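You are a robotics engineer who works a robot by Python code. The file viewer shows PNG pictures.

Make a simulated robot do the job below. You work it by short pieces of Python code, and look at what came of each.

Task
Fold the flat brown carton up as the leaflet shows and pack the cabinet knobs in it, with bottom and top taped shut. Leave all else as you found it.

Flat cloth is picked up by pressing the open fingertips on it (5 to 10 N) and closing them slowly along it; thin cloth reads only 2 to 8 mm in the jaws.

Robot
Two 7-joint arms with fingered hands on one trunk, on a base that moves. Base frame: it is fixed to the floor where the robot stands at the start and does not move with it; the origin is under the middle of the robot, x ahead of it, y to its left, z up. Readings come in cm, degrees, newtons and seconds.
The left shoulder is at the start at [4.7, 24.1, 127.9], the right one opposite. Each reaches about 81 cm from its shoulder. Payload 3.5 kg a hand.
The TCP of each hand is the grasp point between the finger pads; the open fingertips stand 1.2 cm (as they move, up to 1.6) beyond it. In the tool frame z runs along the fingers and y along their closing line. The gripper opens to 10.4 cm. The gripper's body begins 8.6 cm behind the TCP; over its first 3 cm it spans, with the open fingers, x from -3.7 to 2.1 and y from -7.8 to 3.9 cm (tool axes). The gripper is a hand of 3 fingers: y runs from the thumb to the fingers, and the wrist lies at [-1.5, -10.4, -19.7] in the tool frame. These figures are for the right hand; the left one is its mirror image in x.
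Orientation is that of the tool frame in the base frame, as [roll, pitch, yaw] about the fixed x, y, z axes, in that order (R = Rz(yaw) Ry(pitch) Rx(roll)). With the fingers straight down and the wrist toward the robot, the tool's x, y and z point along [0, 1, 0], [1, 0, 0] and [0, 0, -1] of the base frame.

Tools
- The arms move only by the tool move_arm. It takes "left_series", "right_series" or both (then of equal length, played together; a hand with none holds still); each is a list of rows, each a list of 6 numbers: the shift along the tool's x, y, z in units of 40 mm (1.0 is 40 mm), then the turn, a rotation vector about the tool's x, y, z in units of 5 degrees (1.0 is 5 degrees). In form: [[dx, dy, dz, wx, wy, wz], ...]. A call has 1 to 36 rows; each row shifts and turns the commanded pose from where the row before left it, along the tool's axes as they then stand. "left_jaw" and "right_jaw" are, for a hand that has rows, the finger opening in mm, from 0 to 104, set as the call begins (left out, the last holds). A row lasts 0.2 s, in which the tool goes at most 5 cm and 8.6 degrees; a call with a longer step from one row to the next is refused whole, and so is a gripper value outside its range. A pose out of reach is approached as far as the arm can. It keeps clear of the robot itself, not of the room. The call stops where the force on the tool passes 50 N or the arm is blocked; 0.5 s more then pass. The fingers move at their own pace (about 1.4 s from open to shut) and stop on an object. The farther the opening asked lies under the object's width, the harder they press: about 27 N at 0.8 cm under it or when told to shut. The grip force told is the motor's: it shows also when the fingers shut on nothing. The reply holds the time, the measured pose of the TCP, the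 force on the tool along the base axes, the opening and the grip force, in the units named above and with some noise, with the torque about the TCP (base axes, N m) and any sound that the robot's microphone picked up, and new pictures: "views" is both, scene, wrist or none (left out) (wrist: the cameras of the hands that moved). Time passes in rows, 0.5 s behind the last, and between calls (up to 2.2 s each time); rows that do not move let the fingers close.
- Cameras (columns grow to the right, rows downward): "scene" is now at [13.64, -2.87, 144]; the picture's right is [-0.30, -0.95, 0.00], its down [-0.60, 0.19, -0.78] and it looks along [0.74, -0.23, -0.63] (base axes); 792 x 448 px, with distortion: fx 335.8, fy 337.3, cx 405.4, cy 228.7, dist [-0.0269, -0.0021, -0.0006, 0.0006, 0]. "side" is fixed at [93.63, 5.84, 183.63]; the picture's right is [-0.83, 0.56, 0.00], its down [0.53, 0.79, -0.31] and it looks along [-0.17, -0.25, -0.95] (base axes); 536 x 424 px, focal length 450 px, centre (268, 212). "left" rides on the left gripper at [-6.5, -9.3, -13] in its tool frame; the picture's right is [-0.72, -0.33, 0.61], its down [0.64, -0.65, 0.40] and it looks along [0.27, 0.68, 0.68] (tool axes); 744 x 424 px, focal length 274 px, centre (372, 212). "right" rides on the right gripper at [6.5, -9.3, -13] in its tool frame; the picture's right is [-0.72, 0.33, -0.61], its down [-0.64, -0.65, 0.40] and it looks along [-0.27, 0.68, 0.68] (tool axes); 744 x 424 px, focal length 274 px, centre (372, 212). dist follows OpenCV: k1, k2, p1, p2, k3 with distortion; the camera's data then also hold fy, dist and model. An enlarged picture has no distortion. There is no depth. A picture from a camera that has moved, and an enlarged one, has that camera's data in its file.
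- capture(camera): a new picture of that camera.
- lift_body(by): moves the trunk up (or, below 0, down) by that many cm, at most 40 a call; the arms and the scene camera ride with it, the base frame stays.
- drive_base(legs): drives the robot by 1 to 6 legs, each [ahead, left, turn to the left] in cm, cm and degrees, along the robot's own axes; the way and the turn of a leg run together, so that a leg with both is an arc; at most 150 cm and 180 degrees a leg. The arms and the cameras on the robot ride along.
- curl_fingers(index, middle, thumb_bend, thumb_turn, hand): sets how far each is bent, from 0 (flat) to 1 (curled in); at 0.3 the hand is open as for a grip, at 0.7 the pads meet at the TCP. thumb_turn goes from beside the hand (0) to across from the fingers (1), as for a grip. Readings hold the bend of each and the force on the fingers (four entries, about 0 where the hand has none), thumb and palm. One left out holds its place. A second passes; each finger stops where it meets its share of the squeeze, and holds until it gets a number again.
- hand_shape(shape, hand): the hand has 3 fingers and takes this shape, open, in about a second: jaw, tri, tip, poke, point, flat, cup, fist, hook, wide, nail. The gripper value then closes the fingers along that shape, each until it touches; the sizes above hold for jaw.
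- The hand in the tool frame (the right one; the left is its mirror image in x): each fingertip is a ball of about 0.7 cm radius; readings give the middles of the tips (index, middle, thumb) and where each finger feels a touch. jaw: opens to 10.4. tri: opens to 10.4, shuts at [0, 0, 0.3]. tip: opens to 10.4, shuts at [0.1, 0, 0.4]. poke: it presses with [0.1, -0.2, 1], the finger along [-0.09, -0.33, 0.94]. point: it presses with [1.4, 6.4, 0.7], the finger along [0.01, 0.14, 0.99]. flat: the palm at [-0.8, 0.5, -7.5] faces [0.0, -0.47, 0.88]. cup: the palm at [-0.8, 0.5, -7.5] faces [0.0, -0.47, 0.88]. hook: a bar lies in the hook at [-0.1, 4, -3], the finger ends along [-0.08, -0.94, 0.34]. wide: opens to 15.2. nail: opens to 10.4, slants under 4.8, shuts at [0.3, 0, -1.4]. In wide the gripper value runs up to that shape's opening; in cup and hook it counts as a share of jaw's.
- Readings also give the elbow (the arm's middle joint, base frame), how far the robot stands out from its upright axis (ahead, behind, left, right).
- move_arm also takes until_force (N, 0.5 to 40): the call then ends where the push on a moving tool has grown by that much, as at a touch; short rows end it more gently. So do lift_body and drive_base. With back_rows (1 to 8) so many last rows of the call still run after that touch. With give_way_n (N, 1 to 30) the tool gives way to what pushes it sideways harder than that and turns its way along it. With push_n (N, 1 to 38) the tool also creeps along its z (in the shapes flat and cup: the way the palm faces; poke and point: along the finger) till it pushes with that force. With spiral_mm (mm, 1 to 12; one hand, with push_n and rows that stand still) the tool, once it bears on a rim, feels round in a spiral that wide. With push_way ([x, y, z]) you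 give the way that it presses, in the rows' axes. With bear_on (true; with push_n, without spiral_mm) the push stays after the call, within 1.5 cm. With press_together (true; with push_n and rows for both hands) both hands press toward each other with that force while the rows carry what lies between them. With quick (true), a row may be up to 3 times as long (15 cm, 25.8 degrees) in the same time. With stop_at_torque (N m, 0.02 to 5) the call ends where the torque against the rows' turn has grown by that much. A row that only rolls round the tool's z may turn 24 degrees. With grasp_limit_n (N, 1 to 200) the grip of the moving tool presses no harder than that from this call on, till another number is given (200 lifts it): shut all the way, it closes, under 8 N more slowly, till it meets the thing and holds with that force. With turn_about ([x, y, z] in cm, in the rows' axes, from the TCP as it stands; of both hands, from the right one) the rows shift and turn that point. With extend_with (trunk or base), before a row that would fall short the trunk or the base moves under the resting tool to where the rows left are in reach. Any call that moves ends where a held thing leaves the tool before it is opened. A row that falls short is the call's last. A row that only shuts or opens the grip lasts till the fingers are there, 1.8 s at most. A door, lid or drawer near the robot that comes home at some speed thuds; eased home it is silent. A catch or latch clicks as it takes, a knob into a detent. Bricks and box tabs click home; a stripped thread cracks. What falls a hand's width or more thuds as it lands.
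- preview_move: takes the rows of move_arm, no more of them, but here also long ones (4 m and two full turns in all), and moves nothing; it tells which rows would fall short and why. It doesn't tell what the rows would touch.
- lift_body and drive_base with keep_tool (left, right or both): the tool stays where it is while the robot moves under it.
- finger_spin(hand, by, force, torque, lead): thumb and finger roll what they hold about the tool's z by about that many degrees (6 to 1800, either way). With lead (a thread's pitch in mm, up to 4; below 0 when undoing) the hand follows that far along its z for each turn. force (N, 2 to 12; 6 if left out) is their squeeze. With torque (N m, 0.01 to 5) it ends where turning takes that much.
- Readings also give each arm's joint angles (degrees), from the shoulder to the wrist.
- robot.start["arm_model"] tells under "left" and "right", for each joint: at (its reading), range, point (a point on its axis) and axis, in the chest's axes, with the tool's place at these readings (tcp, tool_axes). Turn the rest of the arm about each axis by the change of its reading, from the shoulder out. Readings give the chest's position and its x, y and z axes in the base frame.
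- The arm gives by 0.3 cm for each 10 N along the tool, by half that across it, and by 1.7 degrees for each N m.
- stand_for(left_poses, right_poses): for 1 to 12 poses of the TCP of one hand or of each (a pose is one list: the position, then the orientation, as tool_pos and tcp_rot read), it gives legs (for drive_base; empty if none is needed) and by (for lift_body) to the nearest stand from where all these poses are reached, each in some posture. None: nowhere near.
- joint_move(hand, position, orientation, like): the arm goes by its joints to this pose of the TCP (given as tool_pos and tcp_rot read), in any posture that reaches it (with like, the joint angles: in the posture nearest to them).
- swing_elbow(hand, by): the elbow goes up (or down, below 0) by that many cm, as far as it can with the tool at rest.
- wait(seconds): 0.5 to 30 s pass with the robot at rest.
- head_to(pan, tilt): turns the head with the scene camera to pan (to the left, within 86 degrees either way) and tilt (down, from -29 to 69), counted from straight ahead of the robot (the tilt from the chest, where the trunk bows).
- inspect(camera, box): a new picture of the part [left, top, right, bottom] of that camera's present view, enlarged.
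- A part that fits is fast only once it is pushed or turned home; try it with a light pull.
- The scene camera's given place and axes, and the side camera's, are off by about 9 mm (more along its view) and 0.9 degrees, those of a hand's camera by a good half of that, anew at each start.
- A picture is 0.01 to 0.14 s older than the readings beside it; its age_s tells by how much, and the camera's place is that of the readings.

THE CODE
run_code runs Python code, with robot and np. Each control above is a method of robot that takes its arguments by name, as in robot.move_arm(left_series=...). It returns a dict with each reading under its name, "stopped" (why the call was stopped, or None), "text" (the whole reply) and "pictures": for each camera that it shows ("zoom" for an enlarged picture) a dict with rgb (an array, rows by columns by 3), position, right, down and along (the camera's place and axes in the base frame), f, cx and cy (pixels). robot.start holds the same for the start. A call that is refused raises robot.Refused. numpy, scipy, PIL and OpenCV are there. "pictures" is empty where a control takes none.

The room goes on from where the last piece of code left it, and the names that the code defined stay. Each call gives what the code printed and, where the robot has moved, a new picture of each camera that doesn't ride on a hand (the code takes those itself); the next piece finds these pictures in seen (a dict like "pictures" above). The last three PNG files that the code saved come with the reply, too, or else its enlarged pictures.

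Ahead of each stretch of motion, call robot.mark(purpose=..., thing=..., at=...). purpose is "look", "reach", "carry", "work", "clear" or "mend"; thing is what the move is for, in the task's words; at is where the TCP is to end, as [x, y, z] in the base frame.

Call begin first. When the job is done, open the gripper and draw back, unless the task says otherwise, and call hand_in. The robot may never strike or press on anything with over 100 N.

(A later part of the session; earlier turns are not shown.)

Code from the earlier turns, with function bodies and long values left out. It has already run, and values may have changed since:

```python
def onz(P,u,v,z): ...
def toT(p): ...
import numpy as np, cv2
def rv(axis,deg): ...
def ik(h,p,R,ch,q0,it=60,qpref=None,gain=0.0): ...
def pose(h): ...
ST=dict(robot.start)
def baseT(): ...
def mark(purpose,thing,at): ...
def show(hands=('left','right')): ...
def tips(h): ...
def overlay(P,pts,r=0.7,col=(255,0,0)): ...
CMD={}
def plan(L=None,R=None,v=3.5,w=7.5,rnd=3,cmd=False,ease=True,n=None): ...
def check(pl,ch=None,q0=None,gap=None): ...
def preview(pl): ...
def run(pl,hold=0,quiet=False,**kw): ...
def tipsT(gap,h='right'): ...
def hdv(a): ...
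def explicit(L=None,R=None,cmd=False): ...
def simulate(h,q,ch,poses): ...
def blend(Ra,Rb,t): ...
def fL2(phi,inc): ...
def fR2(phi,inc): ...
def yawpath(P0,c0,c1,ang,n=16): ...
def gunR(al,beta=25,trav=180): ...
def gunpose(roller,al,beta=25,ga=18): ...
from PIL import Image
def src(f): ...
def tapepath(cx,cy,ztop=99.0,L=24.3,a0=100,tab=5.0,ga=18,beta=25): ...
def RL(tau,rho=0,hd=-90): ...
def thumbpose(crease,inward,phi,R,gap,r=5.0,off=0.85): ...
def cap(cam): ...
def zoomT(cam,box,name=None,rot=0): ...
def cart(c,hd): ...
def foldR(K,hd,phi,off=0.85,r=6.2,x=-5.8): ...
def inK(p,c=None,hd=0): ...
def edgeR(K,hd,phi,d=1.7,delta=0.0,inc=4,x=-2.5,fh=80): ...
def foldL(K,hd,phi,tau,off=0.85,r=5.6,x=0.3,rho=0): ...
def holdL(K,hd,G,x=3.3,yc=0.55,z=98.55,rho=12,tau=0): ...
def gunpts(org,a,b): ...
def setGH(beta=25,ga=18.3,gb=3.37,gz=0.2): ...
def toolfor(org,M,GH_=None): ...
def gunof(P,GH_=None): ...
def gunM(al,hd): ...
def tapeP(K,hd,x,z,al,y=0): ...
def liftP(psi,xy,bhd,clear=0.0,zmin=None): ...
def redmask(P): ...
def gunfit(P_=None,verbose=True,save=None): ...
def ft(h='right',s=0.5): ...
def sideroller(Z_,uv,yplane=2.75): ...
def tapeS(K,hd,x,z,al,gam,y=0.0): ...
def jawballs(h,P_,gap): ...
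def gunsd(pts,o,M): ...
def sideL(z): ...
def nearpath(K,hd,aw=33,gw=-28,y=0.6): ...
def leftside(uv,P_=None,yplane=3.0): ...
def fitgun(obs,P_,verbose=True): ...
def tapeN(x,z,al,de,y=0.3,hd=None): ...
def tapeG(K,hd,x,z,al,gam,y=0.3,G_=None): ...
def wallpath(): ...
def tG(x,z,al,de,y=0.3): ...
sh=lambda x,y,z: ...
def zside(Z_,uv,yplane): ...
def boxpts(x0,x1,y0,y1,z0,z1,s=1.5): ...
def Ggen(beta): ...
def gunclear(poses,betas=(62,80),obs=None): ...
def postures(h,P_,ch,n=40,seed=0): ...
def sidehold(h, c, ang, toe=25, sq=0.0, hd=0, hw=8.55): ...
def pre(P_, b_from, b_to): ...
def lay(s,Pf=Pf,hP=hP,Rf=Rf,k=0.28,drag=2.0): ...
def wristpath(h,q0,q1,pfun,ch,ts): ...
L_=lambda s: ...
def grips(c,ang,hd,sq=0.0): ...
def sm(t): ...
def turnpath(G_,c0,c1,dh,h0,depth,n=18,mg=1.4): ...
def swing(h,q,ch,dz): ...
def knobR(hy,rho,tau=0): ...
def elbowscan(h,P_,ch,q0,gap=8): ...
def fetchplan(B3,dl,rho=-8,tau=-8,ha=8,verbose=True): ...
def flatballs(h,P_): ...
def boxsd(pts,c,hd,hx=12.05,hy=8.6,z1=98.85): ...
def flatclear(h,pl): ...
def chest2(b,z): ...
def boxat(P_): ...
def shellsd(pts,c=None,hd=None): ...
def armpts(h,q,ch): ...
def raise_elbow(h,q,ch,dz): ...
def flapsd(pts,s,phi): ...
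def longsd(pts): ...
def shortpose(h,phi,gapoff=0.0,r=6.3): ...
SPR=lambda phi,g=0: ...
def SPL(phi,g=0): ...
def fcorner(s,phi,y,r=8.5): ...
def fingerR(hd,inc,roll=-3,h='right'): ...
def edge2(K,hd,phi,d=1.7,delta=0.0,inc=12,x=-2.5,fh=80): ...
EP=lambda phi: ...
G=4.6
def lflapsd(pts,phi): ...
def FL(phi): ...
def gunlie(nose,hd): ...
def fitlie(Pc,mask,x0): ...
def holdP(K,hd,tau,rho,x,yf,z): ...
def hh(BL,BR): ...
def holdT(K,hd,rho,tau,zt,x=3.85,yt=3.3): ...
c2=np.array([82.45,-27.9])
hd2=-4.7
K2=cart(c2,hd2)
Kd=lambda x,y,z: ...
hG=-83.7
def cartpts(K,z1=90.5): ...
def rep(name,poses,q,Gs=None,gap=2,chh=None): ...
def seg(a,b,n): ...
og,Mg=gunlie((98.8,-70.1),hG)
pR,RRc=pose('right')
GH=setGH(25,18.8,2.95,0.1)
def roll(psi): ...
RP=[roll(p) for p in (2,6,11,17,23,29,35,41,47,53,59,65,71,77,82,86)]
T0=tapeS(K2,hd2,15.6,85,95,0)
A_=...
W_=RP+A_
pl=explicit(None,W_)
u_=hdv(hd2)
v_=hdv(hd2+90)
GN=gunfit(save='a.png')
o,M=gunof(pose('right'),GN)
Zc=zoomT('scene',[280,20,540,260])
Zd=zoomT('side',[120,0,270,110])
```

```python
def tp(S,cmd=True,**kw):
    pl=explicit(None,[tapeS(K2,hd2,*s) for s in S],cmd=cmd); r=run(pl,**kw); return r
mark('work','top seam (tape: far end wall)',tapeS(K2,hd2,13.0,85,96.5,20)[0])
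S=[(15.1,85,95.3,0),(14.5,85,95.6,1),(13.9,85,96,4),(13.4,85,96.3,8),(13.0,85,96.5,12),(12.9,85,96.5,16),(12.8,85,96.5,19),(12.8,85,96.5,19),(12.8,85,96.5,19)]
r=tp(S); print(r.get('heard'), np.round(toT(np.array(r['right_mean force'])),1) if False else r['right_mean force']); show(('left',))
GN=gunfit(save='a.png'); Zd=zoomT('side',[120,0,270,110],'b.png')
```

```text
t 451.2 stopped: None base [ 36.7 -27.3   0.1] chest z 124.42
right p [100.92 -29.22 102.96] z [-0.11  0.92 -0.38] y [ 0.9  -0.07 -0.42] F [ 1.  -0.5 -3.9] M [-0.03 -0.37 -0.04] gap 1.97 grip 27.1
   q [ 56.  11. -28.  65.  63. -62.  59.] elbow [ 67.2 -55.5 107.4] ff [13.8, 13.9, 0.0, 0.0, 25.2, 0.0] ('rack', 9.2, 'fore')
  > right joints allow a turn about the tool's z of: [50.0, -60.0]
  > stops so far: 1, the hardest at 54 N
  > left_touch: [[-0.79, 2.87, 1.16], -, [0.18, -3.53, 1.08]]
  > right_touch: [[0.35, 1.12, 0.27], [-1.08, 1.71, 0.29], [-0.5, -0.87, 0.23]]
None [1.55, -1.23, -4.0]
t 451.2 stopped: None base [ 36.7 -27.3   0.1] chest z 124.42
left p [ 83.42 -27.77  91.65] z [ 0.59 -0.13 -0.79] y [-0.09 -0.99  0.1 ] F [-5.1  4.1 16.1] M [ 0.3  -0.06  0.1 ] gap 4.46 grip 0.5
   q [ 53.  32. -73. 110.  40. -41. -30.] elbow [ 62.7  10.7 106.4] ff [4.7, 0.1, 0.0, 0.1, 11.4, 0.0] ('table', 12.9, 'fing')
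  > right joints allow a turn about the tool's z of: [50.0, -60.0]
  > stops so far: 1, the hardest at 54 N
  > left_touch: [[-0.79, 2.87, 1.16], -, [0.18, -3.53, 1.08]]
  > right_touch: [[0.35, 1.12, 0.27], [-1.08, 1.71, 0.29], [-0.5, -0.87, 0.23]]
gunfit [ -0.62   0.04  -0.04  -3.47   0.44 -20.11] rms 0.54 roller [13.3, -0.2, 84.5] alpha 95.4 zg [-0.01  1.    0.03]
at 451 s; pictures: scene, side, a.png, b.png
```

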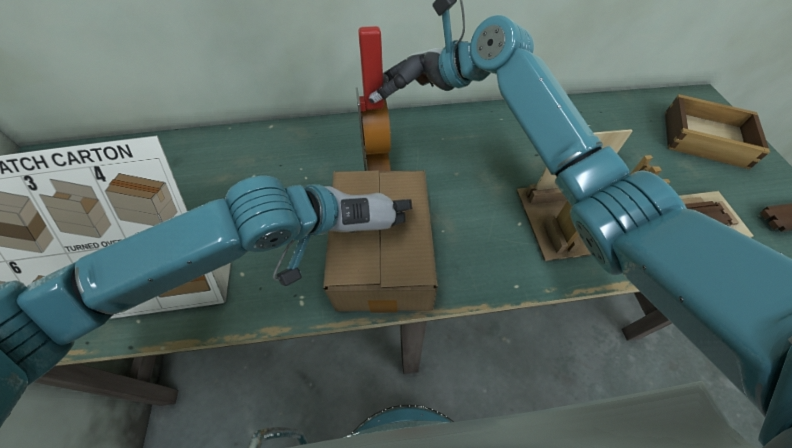

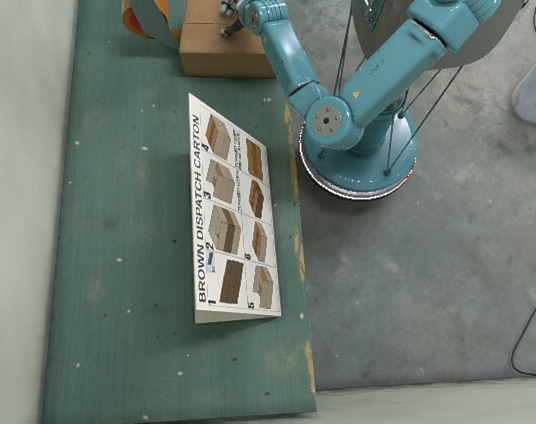

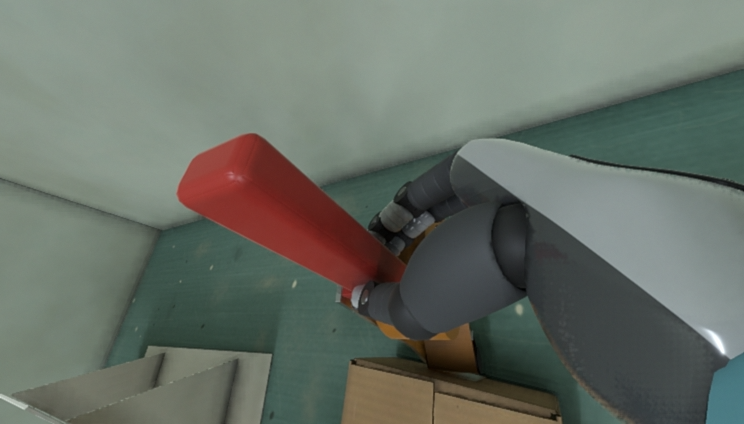

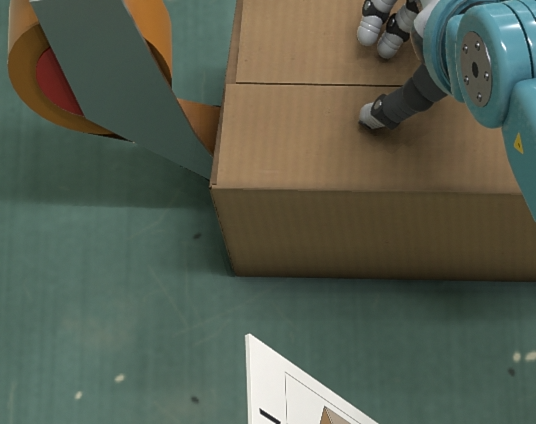

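```python
r=tp([(12.8,85.1,96.5,22),(12.8,85.2,96.5,25),(12.8,85.3,96.5,27),(12.8,85.3,96.5,27),(12.8,85.3,96.5,27)]); print(r.get('heard'),r['right_mean force'])
GN=gunfit(save='a.png')
```

```text
t 452.3 stopped: None base [ 36.7 -27.3   0.1] chest z 124.37
right p [101.   -29.2  103.32] z [-0.15  0.92 -0.36] y [ 0.84 -0.07 -0.53] F [ 4.1 -0.8 -4.2] M [-0.09 -0.71 -0.05] gap 1.92 grip 26.8
   q [ 60.  10. -28.  60.  64. -67.  62.] elbow [ 68.1 -54.9 109. ] ff [12.7, 21.0, 0.0, 0.0, 29.2, 0.0] ('rack', 9.9, 'fore')
  > right joints allow a turn about the tool's z of: [40.0, -60.0]
  > heard: rip
  > stops so far: 1, the hardest at 54 N
  > left_touch: [[-0.9, 2.78, 1.16], -, [0.19, -3.61, 1.11]]
  > right_touch: [[0.5, 1.01, 0.29], [-1.23, 2.03, 0.74], [-0.5, -0.94, 0.19]]
rip [3.32, -2.41, -4.58]
gunfit [ -0.56   0.05  -0.11  -2.4   -0.84 -29.63] rms 0.47 roller [13.7, -0.4, 84.9] alpha 94.4 zg [-0.09  1.    0.04]
at 452 s; pictures: scene, side, a.png
```

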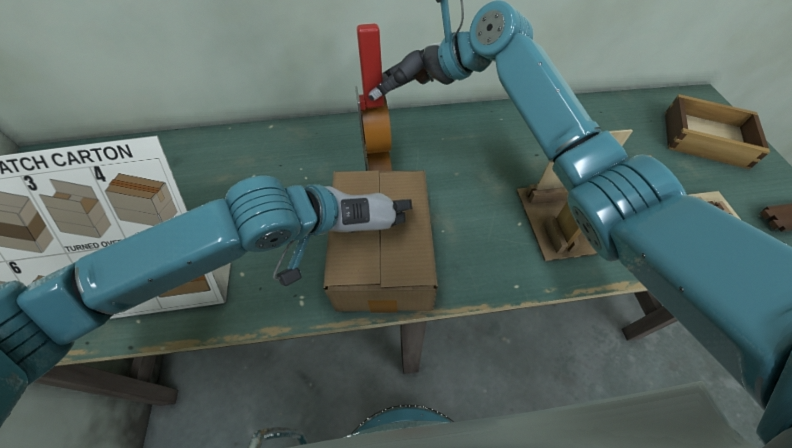

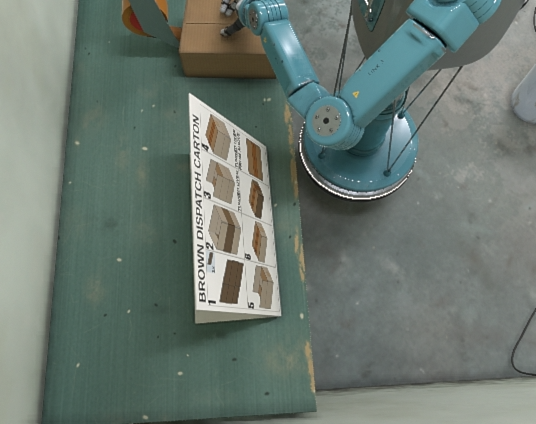

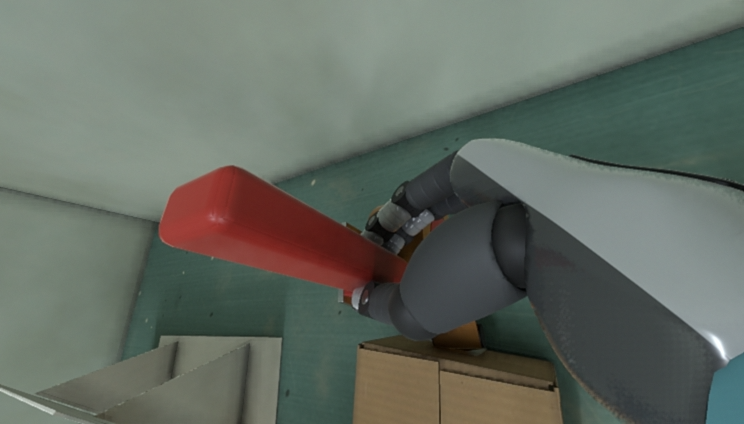

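```python
S=[(12.8,85.8,96.5,28),(12.8,86.7,96.5,28),(12.8,87.7,96,28),(12.8,88.6,94.5,28),(12.8,89.2,91.5,27.5)]+[(12.85,89.45,a,np.interp(a,[55,90],[23,27.3])) for a in (87,82,77,72,67,62.5,58.5,56,55)]
q=rep('pivot',[tapeS(K2,hd2,*s) for s in S],np.array(ST['right_joint angles'],float),[(K2(s[0]+0.4,0,s[1]),gunM(s[2],hd2)) for s in S])
r=tp(S); print(r.get('heard'))
GN=gunfit(save='a.png'); Zd=zoomT('side',[120,0,270,110],'b.png')
```

```text
pivot [ 27.  23. -30. 118.  35. -43.  66.] {'step': 8, 'margin': 26, 'err': 0.01, 'min6': 43, 'worst': ('rack', 9.3, 'fore')} {'hands': 6.4, 'hand-carton': 12.6, 'gun-left': 7.1, 'gun-rack': 30.3, 'gun-carton': -0.1}
t 455.6 stopped: None base [ 36.7 -27.3   0.1] chest z 124.41
right p [ 87.77 -28.23 106.7 ] z [ 0.17  0.9  -0.41] y [ 0.97 -0.09  0.23] F [ 5.7 -0.5 -2.9] M [-0.11 -0.72 -0.13] gap 1.92 grip 27.3
   q [ 27.  23. -30. 117.  35. -42.  65.] elbow [ 55.2 -61.6  98.9] ff [16.7, 17.0, 0.0, 0.0, 30.9, 0.0] ('rack', 11.9, 'fore')
  > right joints allow a turn about the tool's z of: [130.0, -30.0]
  > heard: snap, rip
  > stops so far: 1, the hardest at 54 N
  > left_touch: [[-0.95, 2.72, 1.26], -, [0.22, -3.55, 1.22]]
  > right_touch: [[0.36, 1.2, 0.32], [-1.45, 1.92, 0.7], [-0.25, -1.02, 0.2]]
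snap, rip
gunfit [ -0.65   0.11   0.01  -9.03  -7.31 -17.86] rms 2.84 roller [12.6, -2.7, 89.1] alpha 56.9 zg [ 0.15  0.98 -0.11]
at 456 s; pictures: scene, side, a.png, b.png
```

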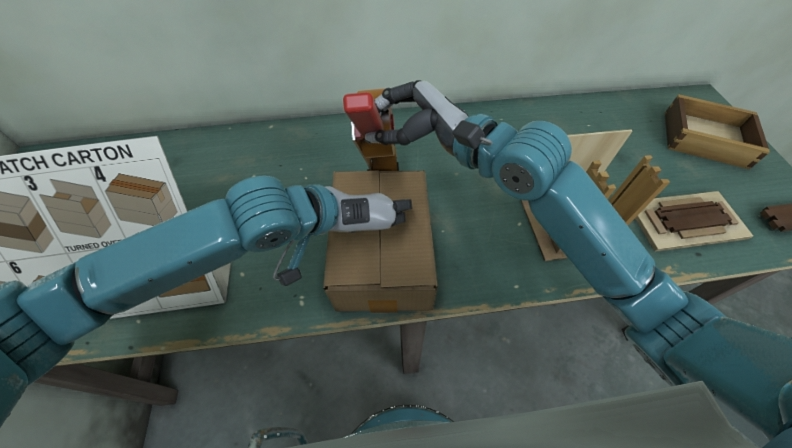

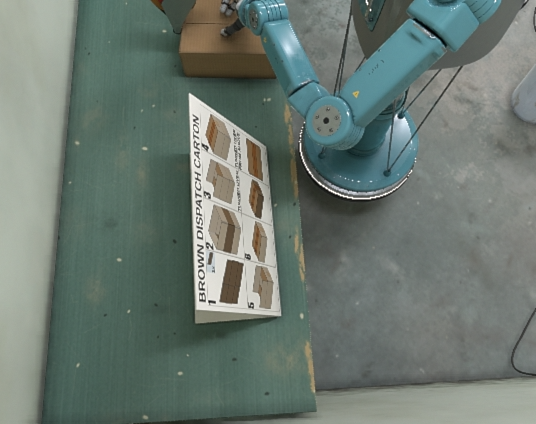

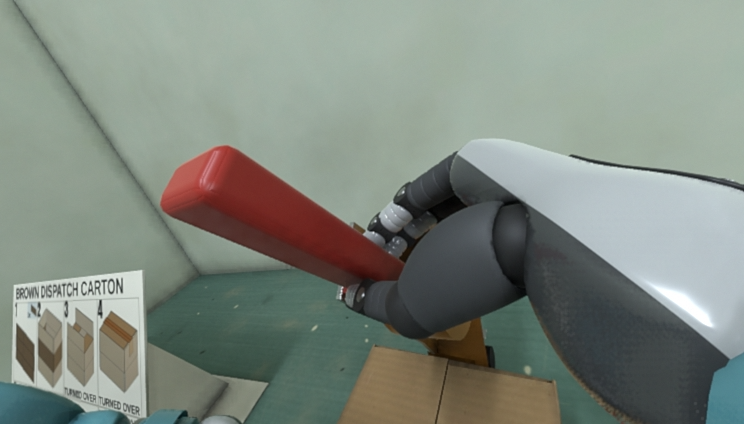

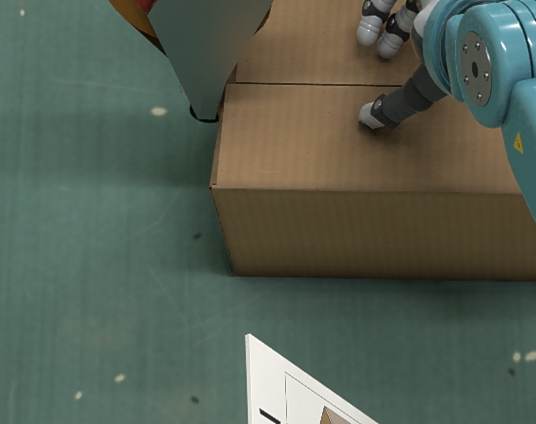

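```python
Zd=zoomT('side',[165,0,205,45],'b.png'); Zc=zoomT('scene',[330,80,440,190],'c.png'); Zr=zoomT('right',[340,290,570,424],'a.png')
print(r['text'][-700:])
```

```text
es: [16.7, 17.0, 0.0, 0.0, 30.9, 0.0]
right_fingertips: [[0.52, 1.53, 0.37], [-1.13, 2.19, 0.41], [-0.31, -1.32, 0.31]]
right_touch: [[0.36, 1.2, 0.32], [-1.45, 1.92, 0.7], [-0.25, -1.02, 0.2]]
right_joint angles: [27.2, 23.4, -30.0, 117.1, 34.6, -41.5, 65.3]
right_elbow: [16.38, -81.1, 98.88]
right joints allow a turn about the tool's z of: [130.0, -30.0]
trunk travel left (down, up): [-33.9, 41.6]
robot x, y, heading: [17.85, -42.15, -30.4]
stands out: [56.7, 24.0, 44.4, 41.8]
chest position: [20.8, -43.76, 124.41]
chest axes: [[0.8603, -0.5004, -0.0976], [0.5027, 0.8644, -0.0002], [0.0845, -0.0489, 0.9952]]
head pan, tilt: [-7.9, 56.0]
heard: snap, rip
stops so far: 1, the hardest at 54 N
at 456 s; pictures: b.png, c.png, a.png
```

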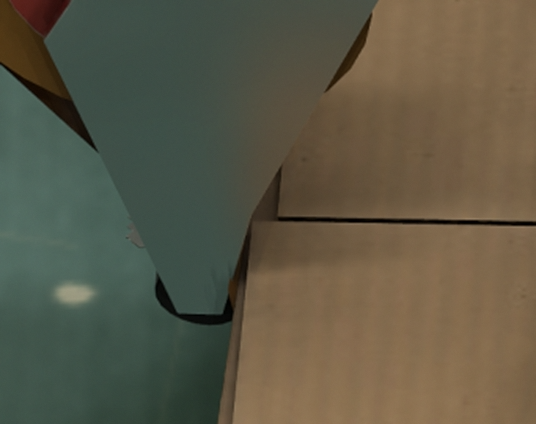

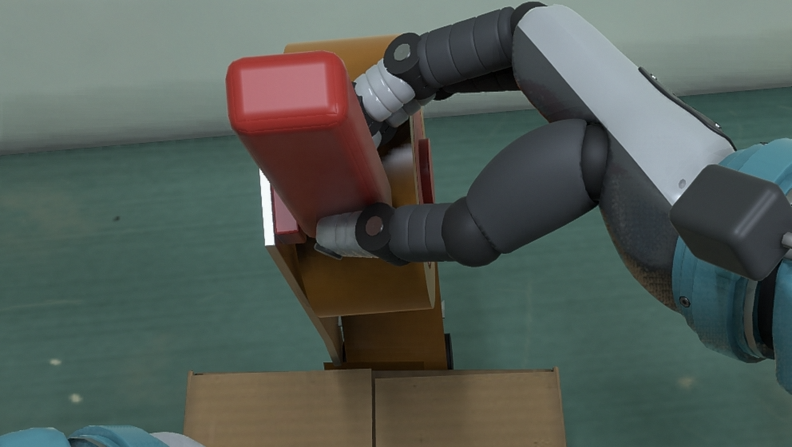

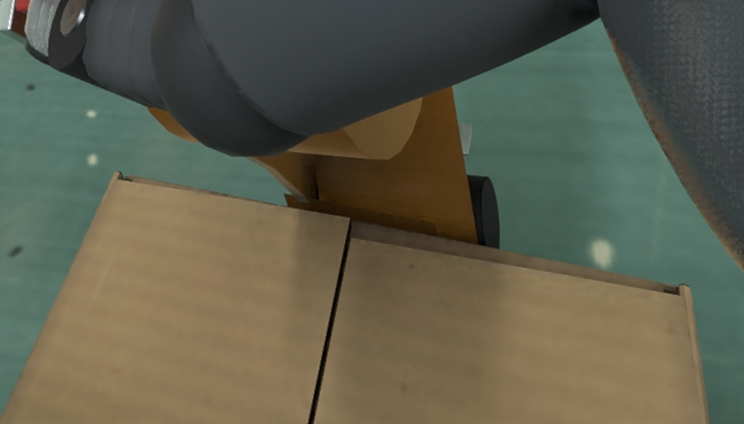

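```python
S=[(12.85,89.8,55,23,0.1),(12.85,90.4,55,23,0.2),(12.7,91.0,55,23,0.3),(12.3,91.5,55,22.5,0.4),(11.7,91.85,55,22,0.5),(11.0,92.0,55,21.5,0.6),(10.0,92.0,55,21,0.7),(9.2,92.0,55,21,0.7),(8.8,92.0,55,21,0.7)]
q=rep('cross',[tapeS(K2,hd2,*s) for s in S],np.array(ST['right_joint angles'],float),[(K2(s[0],0,s[1]),gunM(s[2],hd2)) for s in S])
mark('work','top seam (tape along the top)',tapeS(K2,hd2,-10,92,55,21)[0])
r=tp(S); print(r.get('heard')); show(('left',))
Zd=zoomT('side',[150,0,250,70],'b.png'); Zc=zoomT('scene',[310,80,470,240],'c.png'); Image.fromarray(cap('right')['rgb']).save('a.png')
```

```text
cross [ 24.  22. -29. 128.  28. -50.  70.] {'step': 2, 'margin': 16, 'err': 0.01, 'min6': 44, 'worst': ('rack', 12.2, 'fore')} {'hands': 5.8, 'hand-carton': 14.9, 'gun-left': 4.2, 'gun-rack': 30.3, 'gun-carton': -0.4}
t 457.7 stopped: None base [ 36.7 -27.3   0.1] chest z 124.47
right p [ 83.49 -27.06 109.71] z [ 0.18  0.9  -0.41] y [ 0.96 -0.08  0.26] F [ 1.4 -0.6  6.3] M [-0.07 -0.62  0.  ] gap 1.93 grip 26.7
   q [ 24.  22. -29. 128.  28. -49.  70.] elbow [ 53.7 -60.9  98.2] ff [18.5, 12.1, 0.0, 0.0, 26.8, 0.0] ('rack', 15.0, 'fore')
  > right joints allow a turn about the tool's z of: [110.0, -330.0]
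  > heard: rip
  > stops so far: 1, the hardest at 54 N
  > left_touch: [[-0.91, 2.79, 1.22], -, [0.18, -3.54, 1.17]]
  > right_touch: [[0.52, 1.29, 0.28], [-1.31, 1.72, 0.57], [0.3, -0.91, 0.18]]
rip
t 457.7 stopped: None base [ 36.7 -27.3   0.1] chest z 124.47
left p [ 83.42 -27.77  91.64] z [ 0.59 -0.14 -0.79] y [-0.09 -0.99  0.1 ] F [-3.   2.7 15.5] M [ 0.26 -0.08  0.08] gap 4.45 grip 0.2
   q [ 53.  32. -73. 110.  40. -41. -30.] elbow [ 62.7  10.7 106.4] ff [4.8, 0.0, 0.0, 0.0, 10.6, 0.0] ('table', 12.9, 'fing')
  > right joints allow a turn about the tool's z of: [110.0, -330.0]
  > heard: rip
  > stops so far: 1, the hardest at 54 N
  > left_touch: [[-0.91, 2.79, 1.22], -, [0.18, -3.54, 1.17]]
  > right_touch: [[0.52, 1.29, 0.28], [-1.31, 1.72, 0.57], [0.3, -0.91, 0.18]]
at 458 s; pictures: scene, side, b.png, c.png, a.png
```

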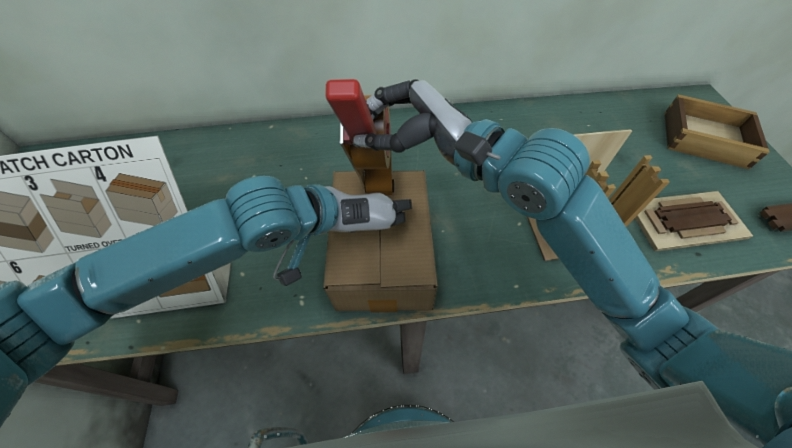

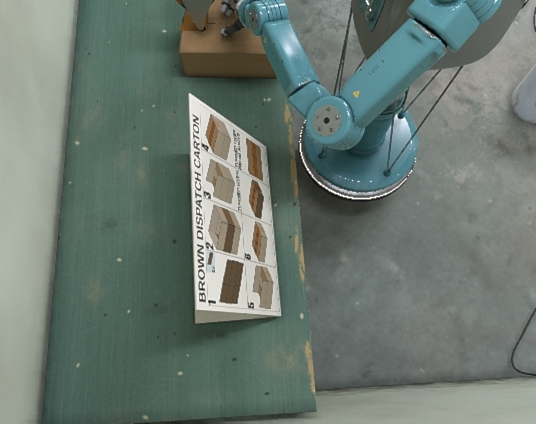

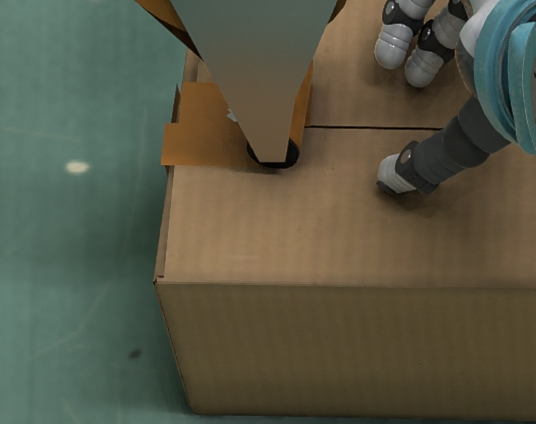

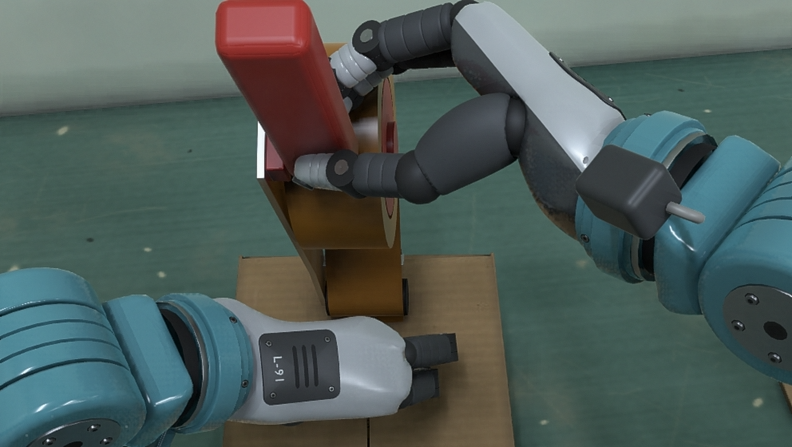

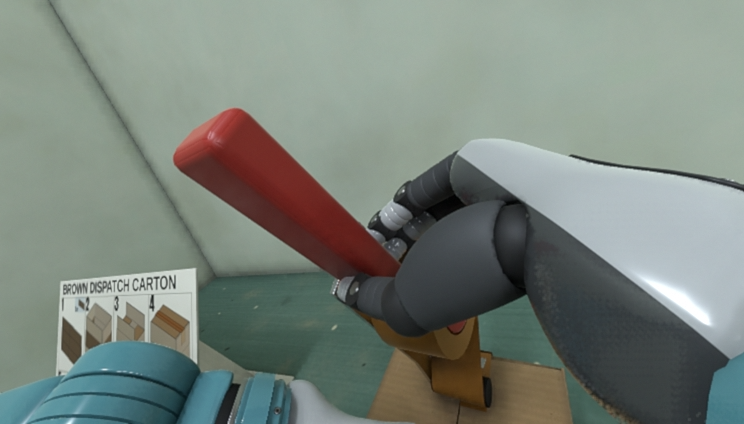

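```python
print('roller',inK(onz(Zd,273,152,91.67),c2,hd2),'corner',inK(onz(Zd,155,282,90.3),c2,hd2),'seam',inK(onz(Zd,400,128,90.5),c2,hd2))
pR,RRc=pose('right'); print('TCP',inK(pR,c2,hd2))
rx=inK(onz(Zd,273,152,91.67),c2,hd2)[0]; d=np.array([rx-inK(pR,c2,hd2)[0],pR[2]-91.67]); print('dist',np.linalg.norm(d),'alpha',np.degrees(np.arctan2(d[1],d[0]))-np.degrees(np.arctan2(3.2,19)))
BL=jawballs('left',pose('left'),4.6); BR=jawballs('right',(pR,RRc),2)
for dx in (0,1,2): print(dx,round(float((gunsd(BL[0],K2(rx-dx,0,91.67),gunM(59,hd2))-BL[1]).min()),1),round(hh(BL,(BR[0]-u_*dx,BR[1])),1))
```

```text
roller [7.2, 2.4, 91.7] corner [12.4, 8.6, 90.3] seam [1.6, -0.0, 90.5]
TCP [1.0, 0.9, 109.7]
dist 19.075680852855548 alpha 61.47304629496375
0 2.8 6.1
1 1.8 5.6
2 0.9 5.2
at 458 s; pictures: none, as the robot has not moved
```

```python
Lc=CMD['left']; pL,RLc=pose('left')
def edgeL(z,x=-3.0,yf=6.6,tau=28,rho=14):
    R=RL(tau,rho,hd2-90); T=tipsT(G,'left'); return (K2(x,yf,z)-R@T[0],R)
LE=edgeL(91.9)
Lw=[(Lc[0]+[-0.4,0.2,1.9],Lc[1]),(Lc[0]+[-2,4.5,3.0],blend(Lc[1],LE[1],.15)),(LE[0]+[0,0.3,2.2],blend(Lc[1],LE[1],.8)),LE]
pl=plan(Lw,None,v=2.0,w=5.5,rnd=1.2,cmd=True); check(pl,gap=4.6); preview(pl)
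gn=(K2(7.2,0,91.67),gunM(61,hd2)); W_=list(zip(*pl['left'][2:]))
print('gun',[round(float((gunsd(c,*gn)-r_).min()),1) for c,r_ in (jawballs('left',P_,4.6) for P_ in W_)])
print('hand',[round(hh(jawballs('left',P_,4.6),BR),1) for P_ in W_])
print('carton',[round(float((boxsd(c,c2,hd2,z1=90.5)-r_).min()),1) for c,r_ in (jawballs('left',P_,4.6) for P_ in W_)])
c,r_=jawballs('left',LE,4.6); print([inK(LE[0]+LE[1]@t,c2,hd2) for t in tipsT(G,'left')],'gun passing',min(float((gunsd(c,K2(x,0,91.67),gunM(a,hd2))-r_).min()) for x in range(-12,8) for a in (40,60)))
```

```text
left 9 rows; ik err 0.01 worst ('leaf', 1.9, 'wrist', 8) q [ 49.  48. -67.  97. 123. -39. -88.] elbow [ 57.8  17.9 109.2]
every row is in reach
left fingertips at the last pose, as now bent (base frame): [[58.5, -58.5, 91.5], [59.8, -59.4, 92.0], [62.4, -54.7, 89.0]]
gun [2.7, 2.9, 3.5, 4.1, 4.5, 4.9, 5.7, 6.3, 6.5]
hand [5.7, 5.3, 5.8, 6.2, 7.1, 8.1, 9.3, 10.7, 11.4]
carton [-0.1, 1.1, 1.5, 1.7, 1.4, 1.9, 2.6, 1.6, 0.7]
[[-3.0, 6.6, 91.9], [-1.3, 6.8, 92.2], [-2.4, 12.1, 89.4]] gun passing 2.6101489084895473
at 458 s; pictures: scene, side
```

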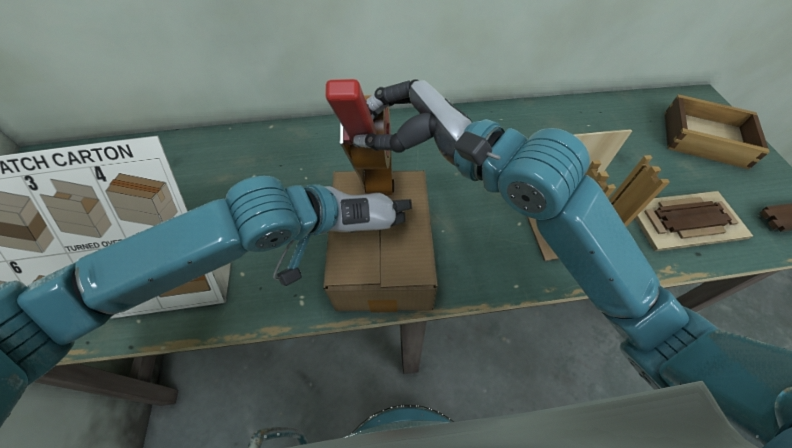

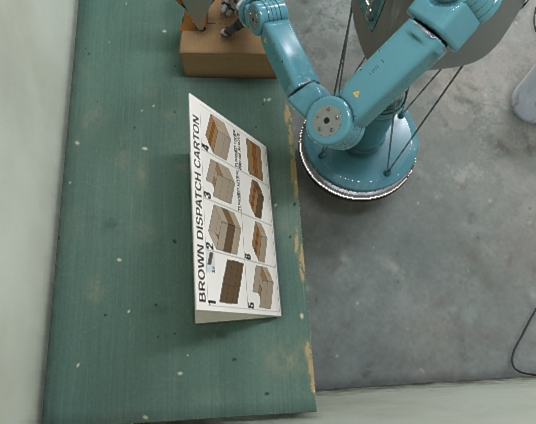

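```python
eL=lambda z: edgeL(z,x=-4.0,yf=6.5,tau=20,rho=22); LE=eL(91.8)
Lw=[(Lc[0]+[-0.4,0.2,1.9],Lc[1]),(Lc[0]+[-2,4.5,3.0],blend(Lc[1],LE[1],.15)),(LE[0]+[0,0.3,2.0],blend(Lc[1],LE[1],.8)),LE]
pl=plan(Lw,None,v=2.0,w=5.5,rnd=1.2,cmd=True); W_=list(zip(*pl['left'][2:]))+[eL(91.1),eL(90.6),eL(90.3)]
pl=explicit(W_,None,cmd=True); check(pl,gap=4.6)
cl=[round(float((gunsd(c,*gn)-r_).min()),1) for c,r_ in (jawballs('left',P_,4.6) for P_ in W_)]; print(cl,[round(float((boxsd(c,c2,hd2,z1=90.5)-r_).min()),1) for c,r_ in (jawballs('left',P_,4.6) for P_ in W_)])
mark('work','carton (steady it at its left edge)',W_[-1][0])
r=run(pl); print(r.get('heard')); show(('right',)); print([inK(t,c2,hd2) for t in tips('left')])
Zd=zoomT('side',[150,0,290,100],'b.png'); Zc=zoomT('scene',[290,100,490,330],'c.png')
```

```text
left 11 rows; ik err 0.01 worst ('leaf', 6.0, 'wrist', 10) q [ 52.  52. -74. 108. 101. -27. -73.] elbow [ 57.2  19.2 110.6]
[2.7, 2.9, 3.5, 4.2, 5.0, 6.2, 7.2, 7.4, 7.6, 7.8, 7.9] [-0.1, 1.1, 1.6, 1.7, 1.7, 2.4, 1.5, 0.6, -0.1, -0.6, -0.9]
t 458.8 stopped: stopped in row 4 (left hand): the held thing left the tool; the commanded pose is now the measured one base [ 36.8 -27.3   0.1] chest z 124.5
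left p [ 82.65 -26.68  92.43] z [ 0.57 -0.14 -0.81] y [-0.09 -0.99  0.11] F [-2.2 -0.4 -0.8] M [-0.02  0.03  0.03] gap 4.65 grip 0.0
   q [ 54.  35. -72. 113.  43. -42. -30.] elbow [ 62.2  12.1 107.2] ff [0.7, 0.0, 0.0, 0.0, 1.6, 0.0] ('table', 14.0, 'fing')
  > left joints allow a turn about the tool's z of: [60.0, -80.0]
  > heard: rip
  > stops so far: 1, the hardest at 54 N
  > stopped in row 4 (left hand): the held thing left the tool; the commanded pose is now the measured one
  > left_touch: [[-0.4, 2.51, 0.71], -, [0.44, -2.91, 0.65]]
  > right_touch: [[0.46, 1.54, 0.42], [-1.07, 1.3, 0.3], [1.01, -0.57, 0.06]]
rip
t 458.8 stopped: stopped in row 4 (left hand): the held thing left the tool; the commanded pose is now the measured one base [ 36.8 -27.3   0.1] chest z 124.5
right p [ 83.44 -27.16 110.14] z [ 0.19  0.9  -0.4 ] y [ 0.96 -0.08  0.28] F [ 2.8 -0.4  3.7] M [-0.05 -0.38 -0.07] gap 1.98 grip 26.9
   q [ 24.  22. -29. 129.  28. -48.  69.] elbow [ 53.6 -61.1  98.2] ff [17.2, 6.7, 0.0, 0.0, 20.5, 0.0] ('rack', 14.9, 'fore')
  > left joints allow a turn about the tool's z of: [60.0, -80.0]
  > heard: rip
  > stops so far: 1, the hardest at 54 N
  > stopped in row 4 (left hand): the held thing left the tool; the commanded pose is now the measured one
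  > left_touch: [[-0.4, 2.51, 0.71], -, [0.44, -2.91, 0.65]]
  > right_touch: [[0.46, 1.54, 0.42], [-1.07, 1.3, 0.3], [1.01, -0.57, 0.06]]
[[-0.3, -1.8, 92.1], [1.2, -1.7, 93.0], [0.2, 4.3, 91.8]]
at 459 s; pictures: scene, side, b.png, c.png
```

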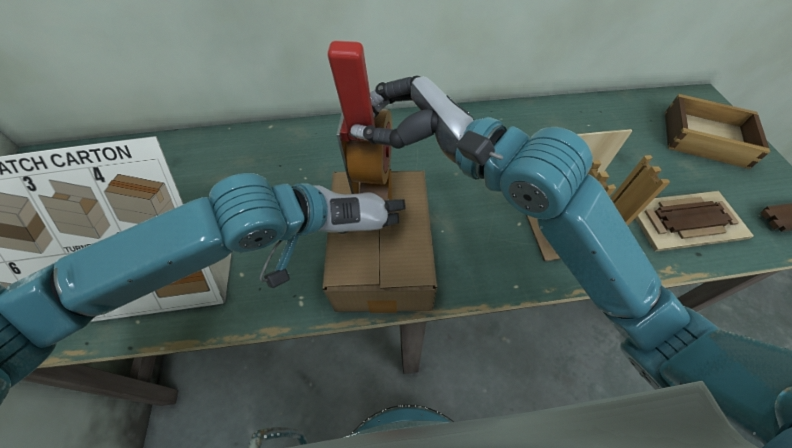

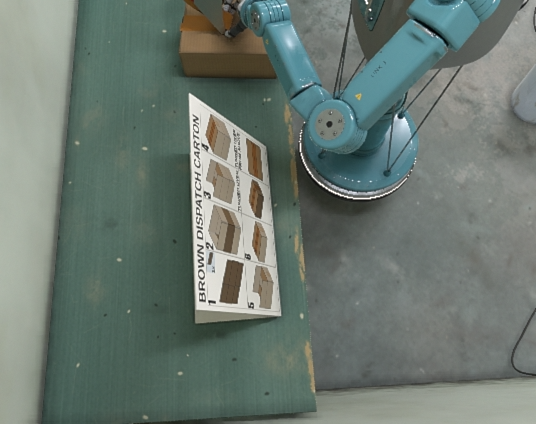

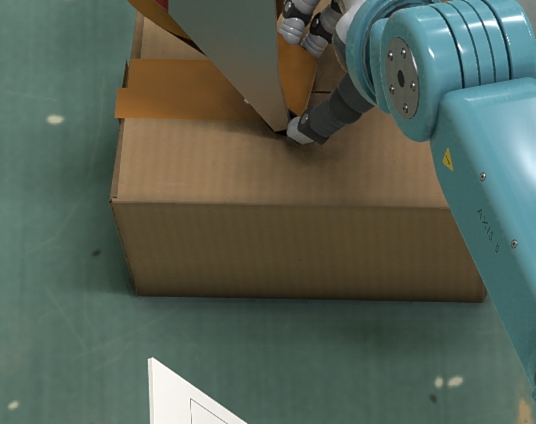

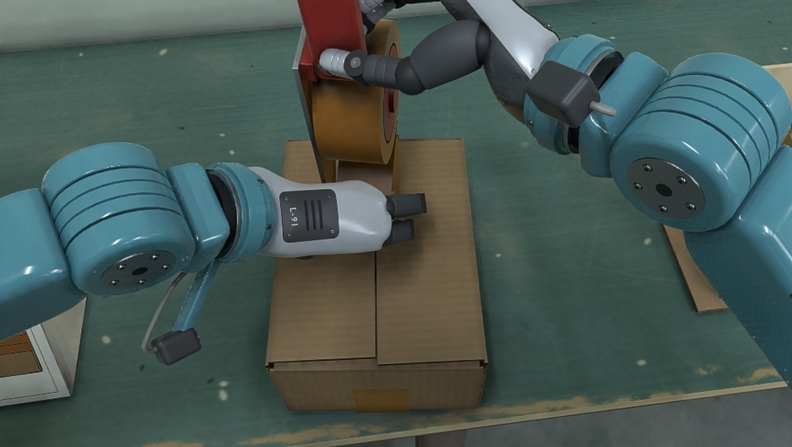

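```python
print('roller',inK(onz(Zd,289,118,91.67),c2,hd2),'corner',inK(onz(Zd,111,202,90.3),c2,hd2)); pR,RRc=pose('right'); pL,RLc=pose('left'); print(inK(pR,c2,hd2))
GN=gunfit(save='a.png'); o,M=gunof((pR,RRc),GN); print('TCP in gun',np.round((pR-o)@M,2))
qR=np.array(ST['right_joint angles'],float); qL=np.array(ST['left_joint angles'],float); b0=baseT()
for B4 in ((19.7,-25.5,3),(19.7,-26,-4),(19.7,-24.5,8)):
    q=qR.copy(); ql=qL.copy()
    for t in np.linspace(0,1,8)[1:]:
        ch4=chest2(np.array(b0)+(np.array(B4)-b0)*t,124.4); q,e=ik('right',pR,RRc,ch4,q); ql,el=ik('left',pL,RLc,ch4,ql)
    ql2,il=simulate('left',ql,ch4,[(pL+(eL(90.3)[0]-pL)*t,blend(RLc,eL(90.3)[1],t)) for t in np.linspace(0,1,6)])
    print(B4,np.round(q),np.round(ql2),il)
    for name,S in (('lean',seg((2,92,76,0),(1,92,42,16),8)),('trail',seg((1,92,42,16),(-11.5,92,38,16),6)),('pivot',seg((-11.5,92,38,16),(-13.2,90.5,5,-8),8)),('down',seg((-13.2,90.5,5,-8),(-13.2,85,2,-8),4))):
        q,inf=simulate('right',q,ch4,[tapeS(K2,hd2,*s) for s in S]); print('   ',name,np.round(q),inf)
```

```text
roller [1.1, 3.0, 91.7] corner [12.4, 8.6, 90.3]
[0.9, 0.8, 110.1]
gunfit [ 0.21  0.   -0.27 -1.74 -3.76 10.23] rms 0.38 roller [-0.2, -0.0, 91.9] alpha 82.8 zg [ 0.19  0.98 -0.03]
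TCP in gun [18.01  3.39  0.38]
(19.7, -25.5, 3) [ 47.  24. -33.  91.  53. -33.  52.] [  62.   18.  -60.   51.  113.  -53. -100.] {'step': 6, 'margin': 34, 'err': 0.01, 'min6': 35, 'worst': ('leaf', 6.0, 'wrist')}
    lean [ 22.  27. -29. 116.  31. -22.  53.] {'step': 6, 'margin': 28, 'err': 0.0, 'min6': 22, 'worst': ('rack', 19.0, 'wrist')}
    trail [ -5.  24. -27. 138.  15. -21.  49.] {'step': 5, 'margin': 6, 'err': 0.0, 'min6': 21, 'worst': ('rack', 23.8, 'wrist')}
    pivot [ -7.  22. -36.  96. -10.  60.  21.] {'step': 12, 'margin': 9, 'err': 0.0, 'min6': 2, 'worst': ('table', 19.6, 'wrist')}
    down [ -2.  17. -37.  75. -12.  75.  17.] {'step': 6, 'margin': 40, 'err': 0.0, 'min6': 63, 'worst': ('table', 17.9, 'thumb')}
(19.7, -26, -4) [ 54.  15. -40.  81.  58. -30.  46.] [ 58.  32. -59.  65. 114. -48. -95.] {'step': 8, 'margin': 47, 'err': 0.0, 'min6': 33, 'worst': ('leaf', 6.0, 'wrist')}
    lean [ 30.  21. -38. 109.  35. -21.  49.] {'step': 7, 'margin': 35, 'err': 0.0, 'min6': 21, 'worst': ('rack', 19.0, 'wrist')}
    trail [  4.  21. -35. 133.  19. -23.  47.] {'step': 5, 'margin': 11, 'err': 0.0, 'min6': 22, 'worst': ('rack', 23.8, 'wrist')}
    pivot [  3.  22. -47.  92.  -6.  58.  20.] {'step': 11, 'margin': 14, 'err': 0.0, 'min6': 0, 'worst': ('table', 19.6, 'wrist')}
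    down [  6.  16. -48.  70.  -8.  74.  16.] {'step': 6, 'margin': 39, 'err': 0.0, 'min6': 62, 'worst': ('table', 17.9, 'thumb')}
(19.7, -24.5, 8) [ 42.  31. -28.  97.  53. -33.  55.] [  65.    6.  -59.   37.  112.  -57. -105.] {'step': 5, 'margin': 22, 'err': 0.0, 'min6': 37, 'worst': ('leaf', 6.0, 'wrist')}
    lean [ 15.  32. -22. 121.  30. -21.  55.] {'step': 6, 'margin': 23, 'err': 0.0, 'min6': 21, 'worst': ('rack', 19.0, 'wrist')}
    trail [-13.  26. -19. 142.  15. -19.  50.] {'step': 5, 'margin': 2, 'err': 0.0, 'min6': 19, 'worst': ('rack', 23.8, 'wrist')}
    pivot [-14.  23. -28.  98. -11.  61.  21.] {'step': 12, 'margin': 6, 'err': 0.0, 'min6': 4, 'worst': ('table', 19.6, 'wrist')}
    down [ -8.  18. -30.  78. -13.  76.  17.] {'step': 6, 'margin': 39, 'err': 0.0, 'min6': 65, 'worst': ('table', 17.9, 'thumb')}
at 459 s; pictures: a.png
```

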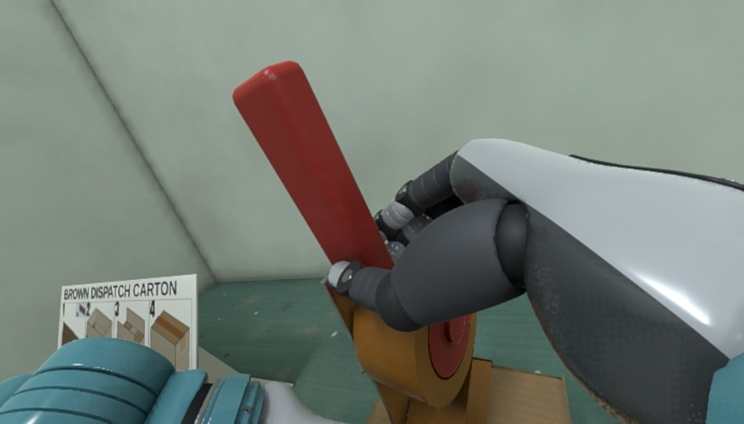

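```python
eL=lambda z: edgeL(z,x=-4.0,yf=6.6,tau=20,rho=22); G=5.2; LE=eL(91.8)
Rup=(pR+np.array([0,0,2.6])+u_*0.6,rv(v_,-6)@RRc)
Lw=[(pL+[-1.0,0.6,0.7],RLc),(pL+[-2.2,4.5,1.4],blend(RLc,LE[1],.2)),(LE[0]+[0,0.3,1.8],blend(RLc,LE[1],.8)),LE]
pl=plan(Lw,None,v=2.0,w=5.5,rnd=1.0); W_=[(pL,RLc)]+list(zip(*pl['left'][2:]))+[eL(91.1),eL(90.6),eL(90.3)]
Rw=[(pR+(Rup[0]-pR)*s,blend(RRc,Rup[1],s)) for s in [0.15,0.45,0.8,1]+[1]*(len(W_)-4)]
pl=explicit(W_,Rw); check(pl,gap=5.2)
GNt=(GN[0]+np.array([0,0,0]),GN[1])
print([round(hh(jawballs('left',a,5.2),jawballs('right',b,2)),1) for a,b in zip(W_,Rw)])
print([round(float((gunsd(c,K2(1.2+3*min(1,i/3),0,91.67+2.2*min(1,i/3)),gunM(80-8*min(1,i/3),hd2))-r_).min()),1) for i,(c,r_) in enumerate(jawballs('left',P_,5.2) for P_ in W_)])
mark('mend','tape gun (lift off); carton (steady it at its left edge)',W_[-1][0])
r=run(pl,left_jaw=52); print(r.get('heard')); print([inK(t,c2,hd2) for t in tips('left')])
GN=gunfit(save='a.png'); Zd=zoomT('side',[150,0,290,100],'b.png'); Zc=zoomT('scene',[290,100,490,330],'c.png')
```

```text
left 11 rows; ik err 0.01 worst ('leaf', 5.8, 'wrist', 10) q [ 52.  53. -75. 108. 103. -26. -75.] elbow [ 57.2  19.4 110.9]
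right 11 rows; ik err 0.01 worst ('rack', 14.8, 'fore', 2) q [ 26.  22. -29. 129.  26. -46.  67.] elbow [ 54.8 -61.   98.5]
[6.6, 7.4, 8.7, 9.6, 10.4, 11.7, 13.1, 13.8, 14.4, 14.7, 15.0]
[-1.3, -0.0, 1.6, 3.2, 3.8, 4.8, 5.7, 5.7, 5.8, 5.9, 6.0]
t 462.2 stopped: None base [ 36.7 -27.3   0.1] chest z 124.49
left p [ 79.82 -17.51  90.54] z [ 0.35 -0.36 -0.86] y [-0.07 -0.93  0.36] F [-0.7  4.9 11.6] M [-0.49  0.09 -0.09] gap 5.27 grip 0.1
   q [ 50.  53. -72. 108. 104. -27. -75.] elbow [ 56.7  19.6 110.4] ff [12.1, 0.0, 0.0, 0.1, 0.0, 0.0] ('leaf', 5.9, 'wrist')
right p [ 84.11 -27.16 112.48] z [ 0.22  0.89 -0.39] y [ 0.93 -0.07  0.35] F [ 0.3  1.2 -3. ] M [-0.02  0.25  0.  ] gap 1.93 grip 27.1
   q [ 27.  22. -29. 129.  28. -47.  67.] elbow [ 54.9 -61.2  98.6] ff [13.8, 9.3, 0.1, 0.1, 24.7, 0.0] ('rack', 14.6, 'fore')
  > left joints allow a turn about the tool's z of: [230.0, -10.0]
  > right joints allow a turn about the tool's z of: [110.0, -330.0]
  > stops so far: 1, the hardest at 54 N
  > left_touch: [[-1.04, 3.48, 1.16], -, -]
  > right_touch: [[0.31, 1.54, 0.31], [-1.08, 1.53, 0.33], [-0.16, -0.71, 0.21]]
None
[[-3.8, 6.8, 91.2], [-2.2, 7.0, 91.8], [-3.4, 13.3, 89.1]]
gunfit [-0.73 -0.05 -0.11  0.94  1.32 -1.56] rms 0.41 roller [5.4, 0.7, 93.6] alpha 68.3 zg [0.04 1.   0.02]
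at 462 s; pictures: scene, side, a.png, b.png, c.png
```

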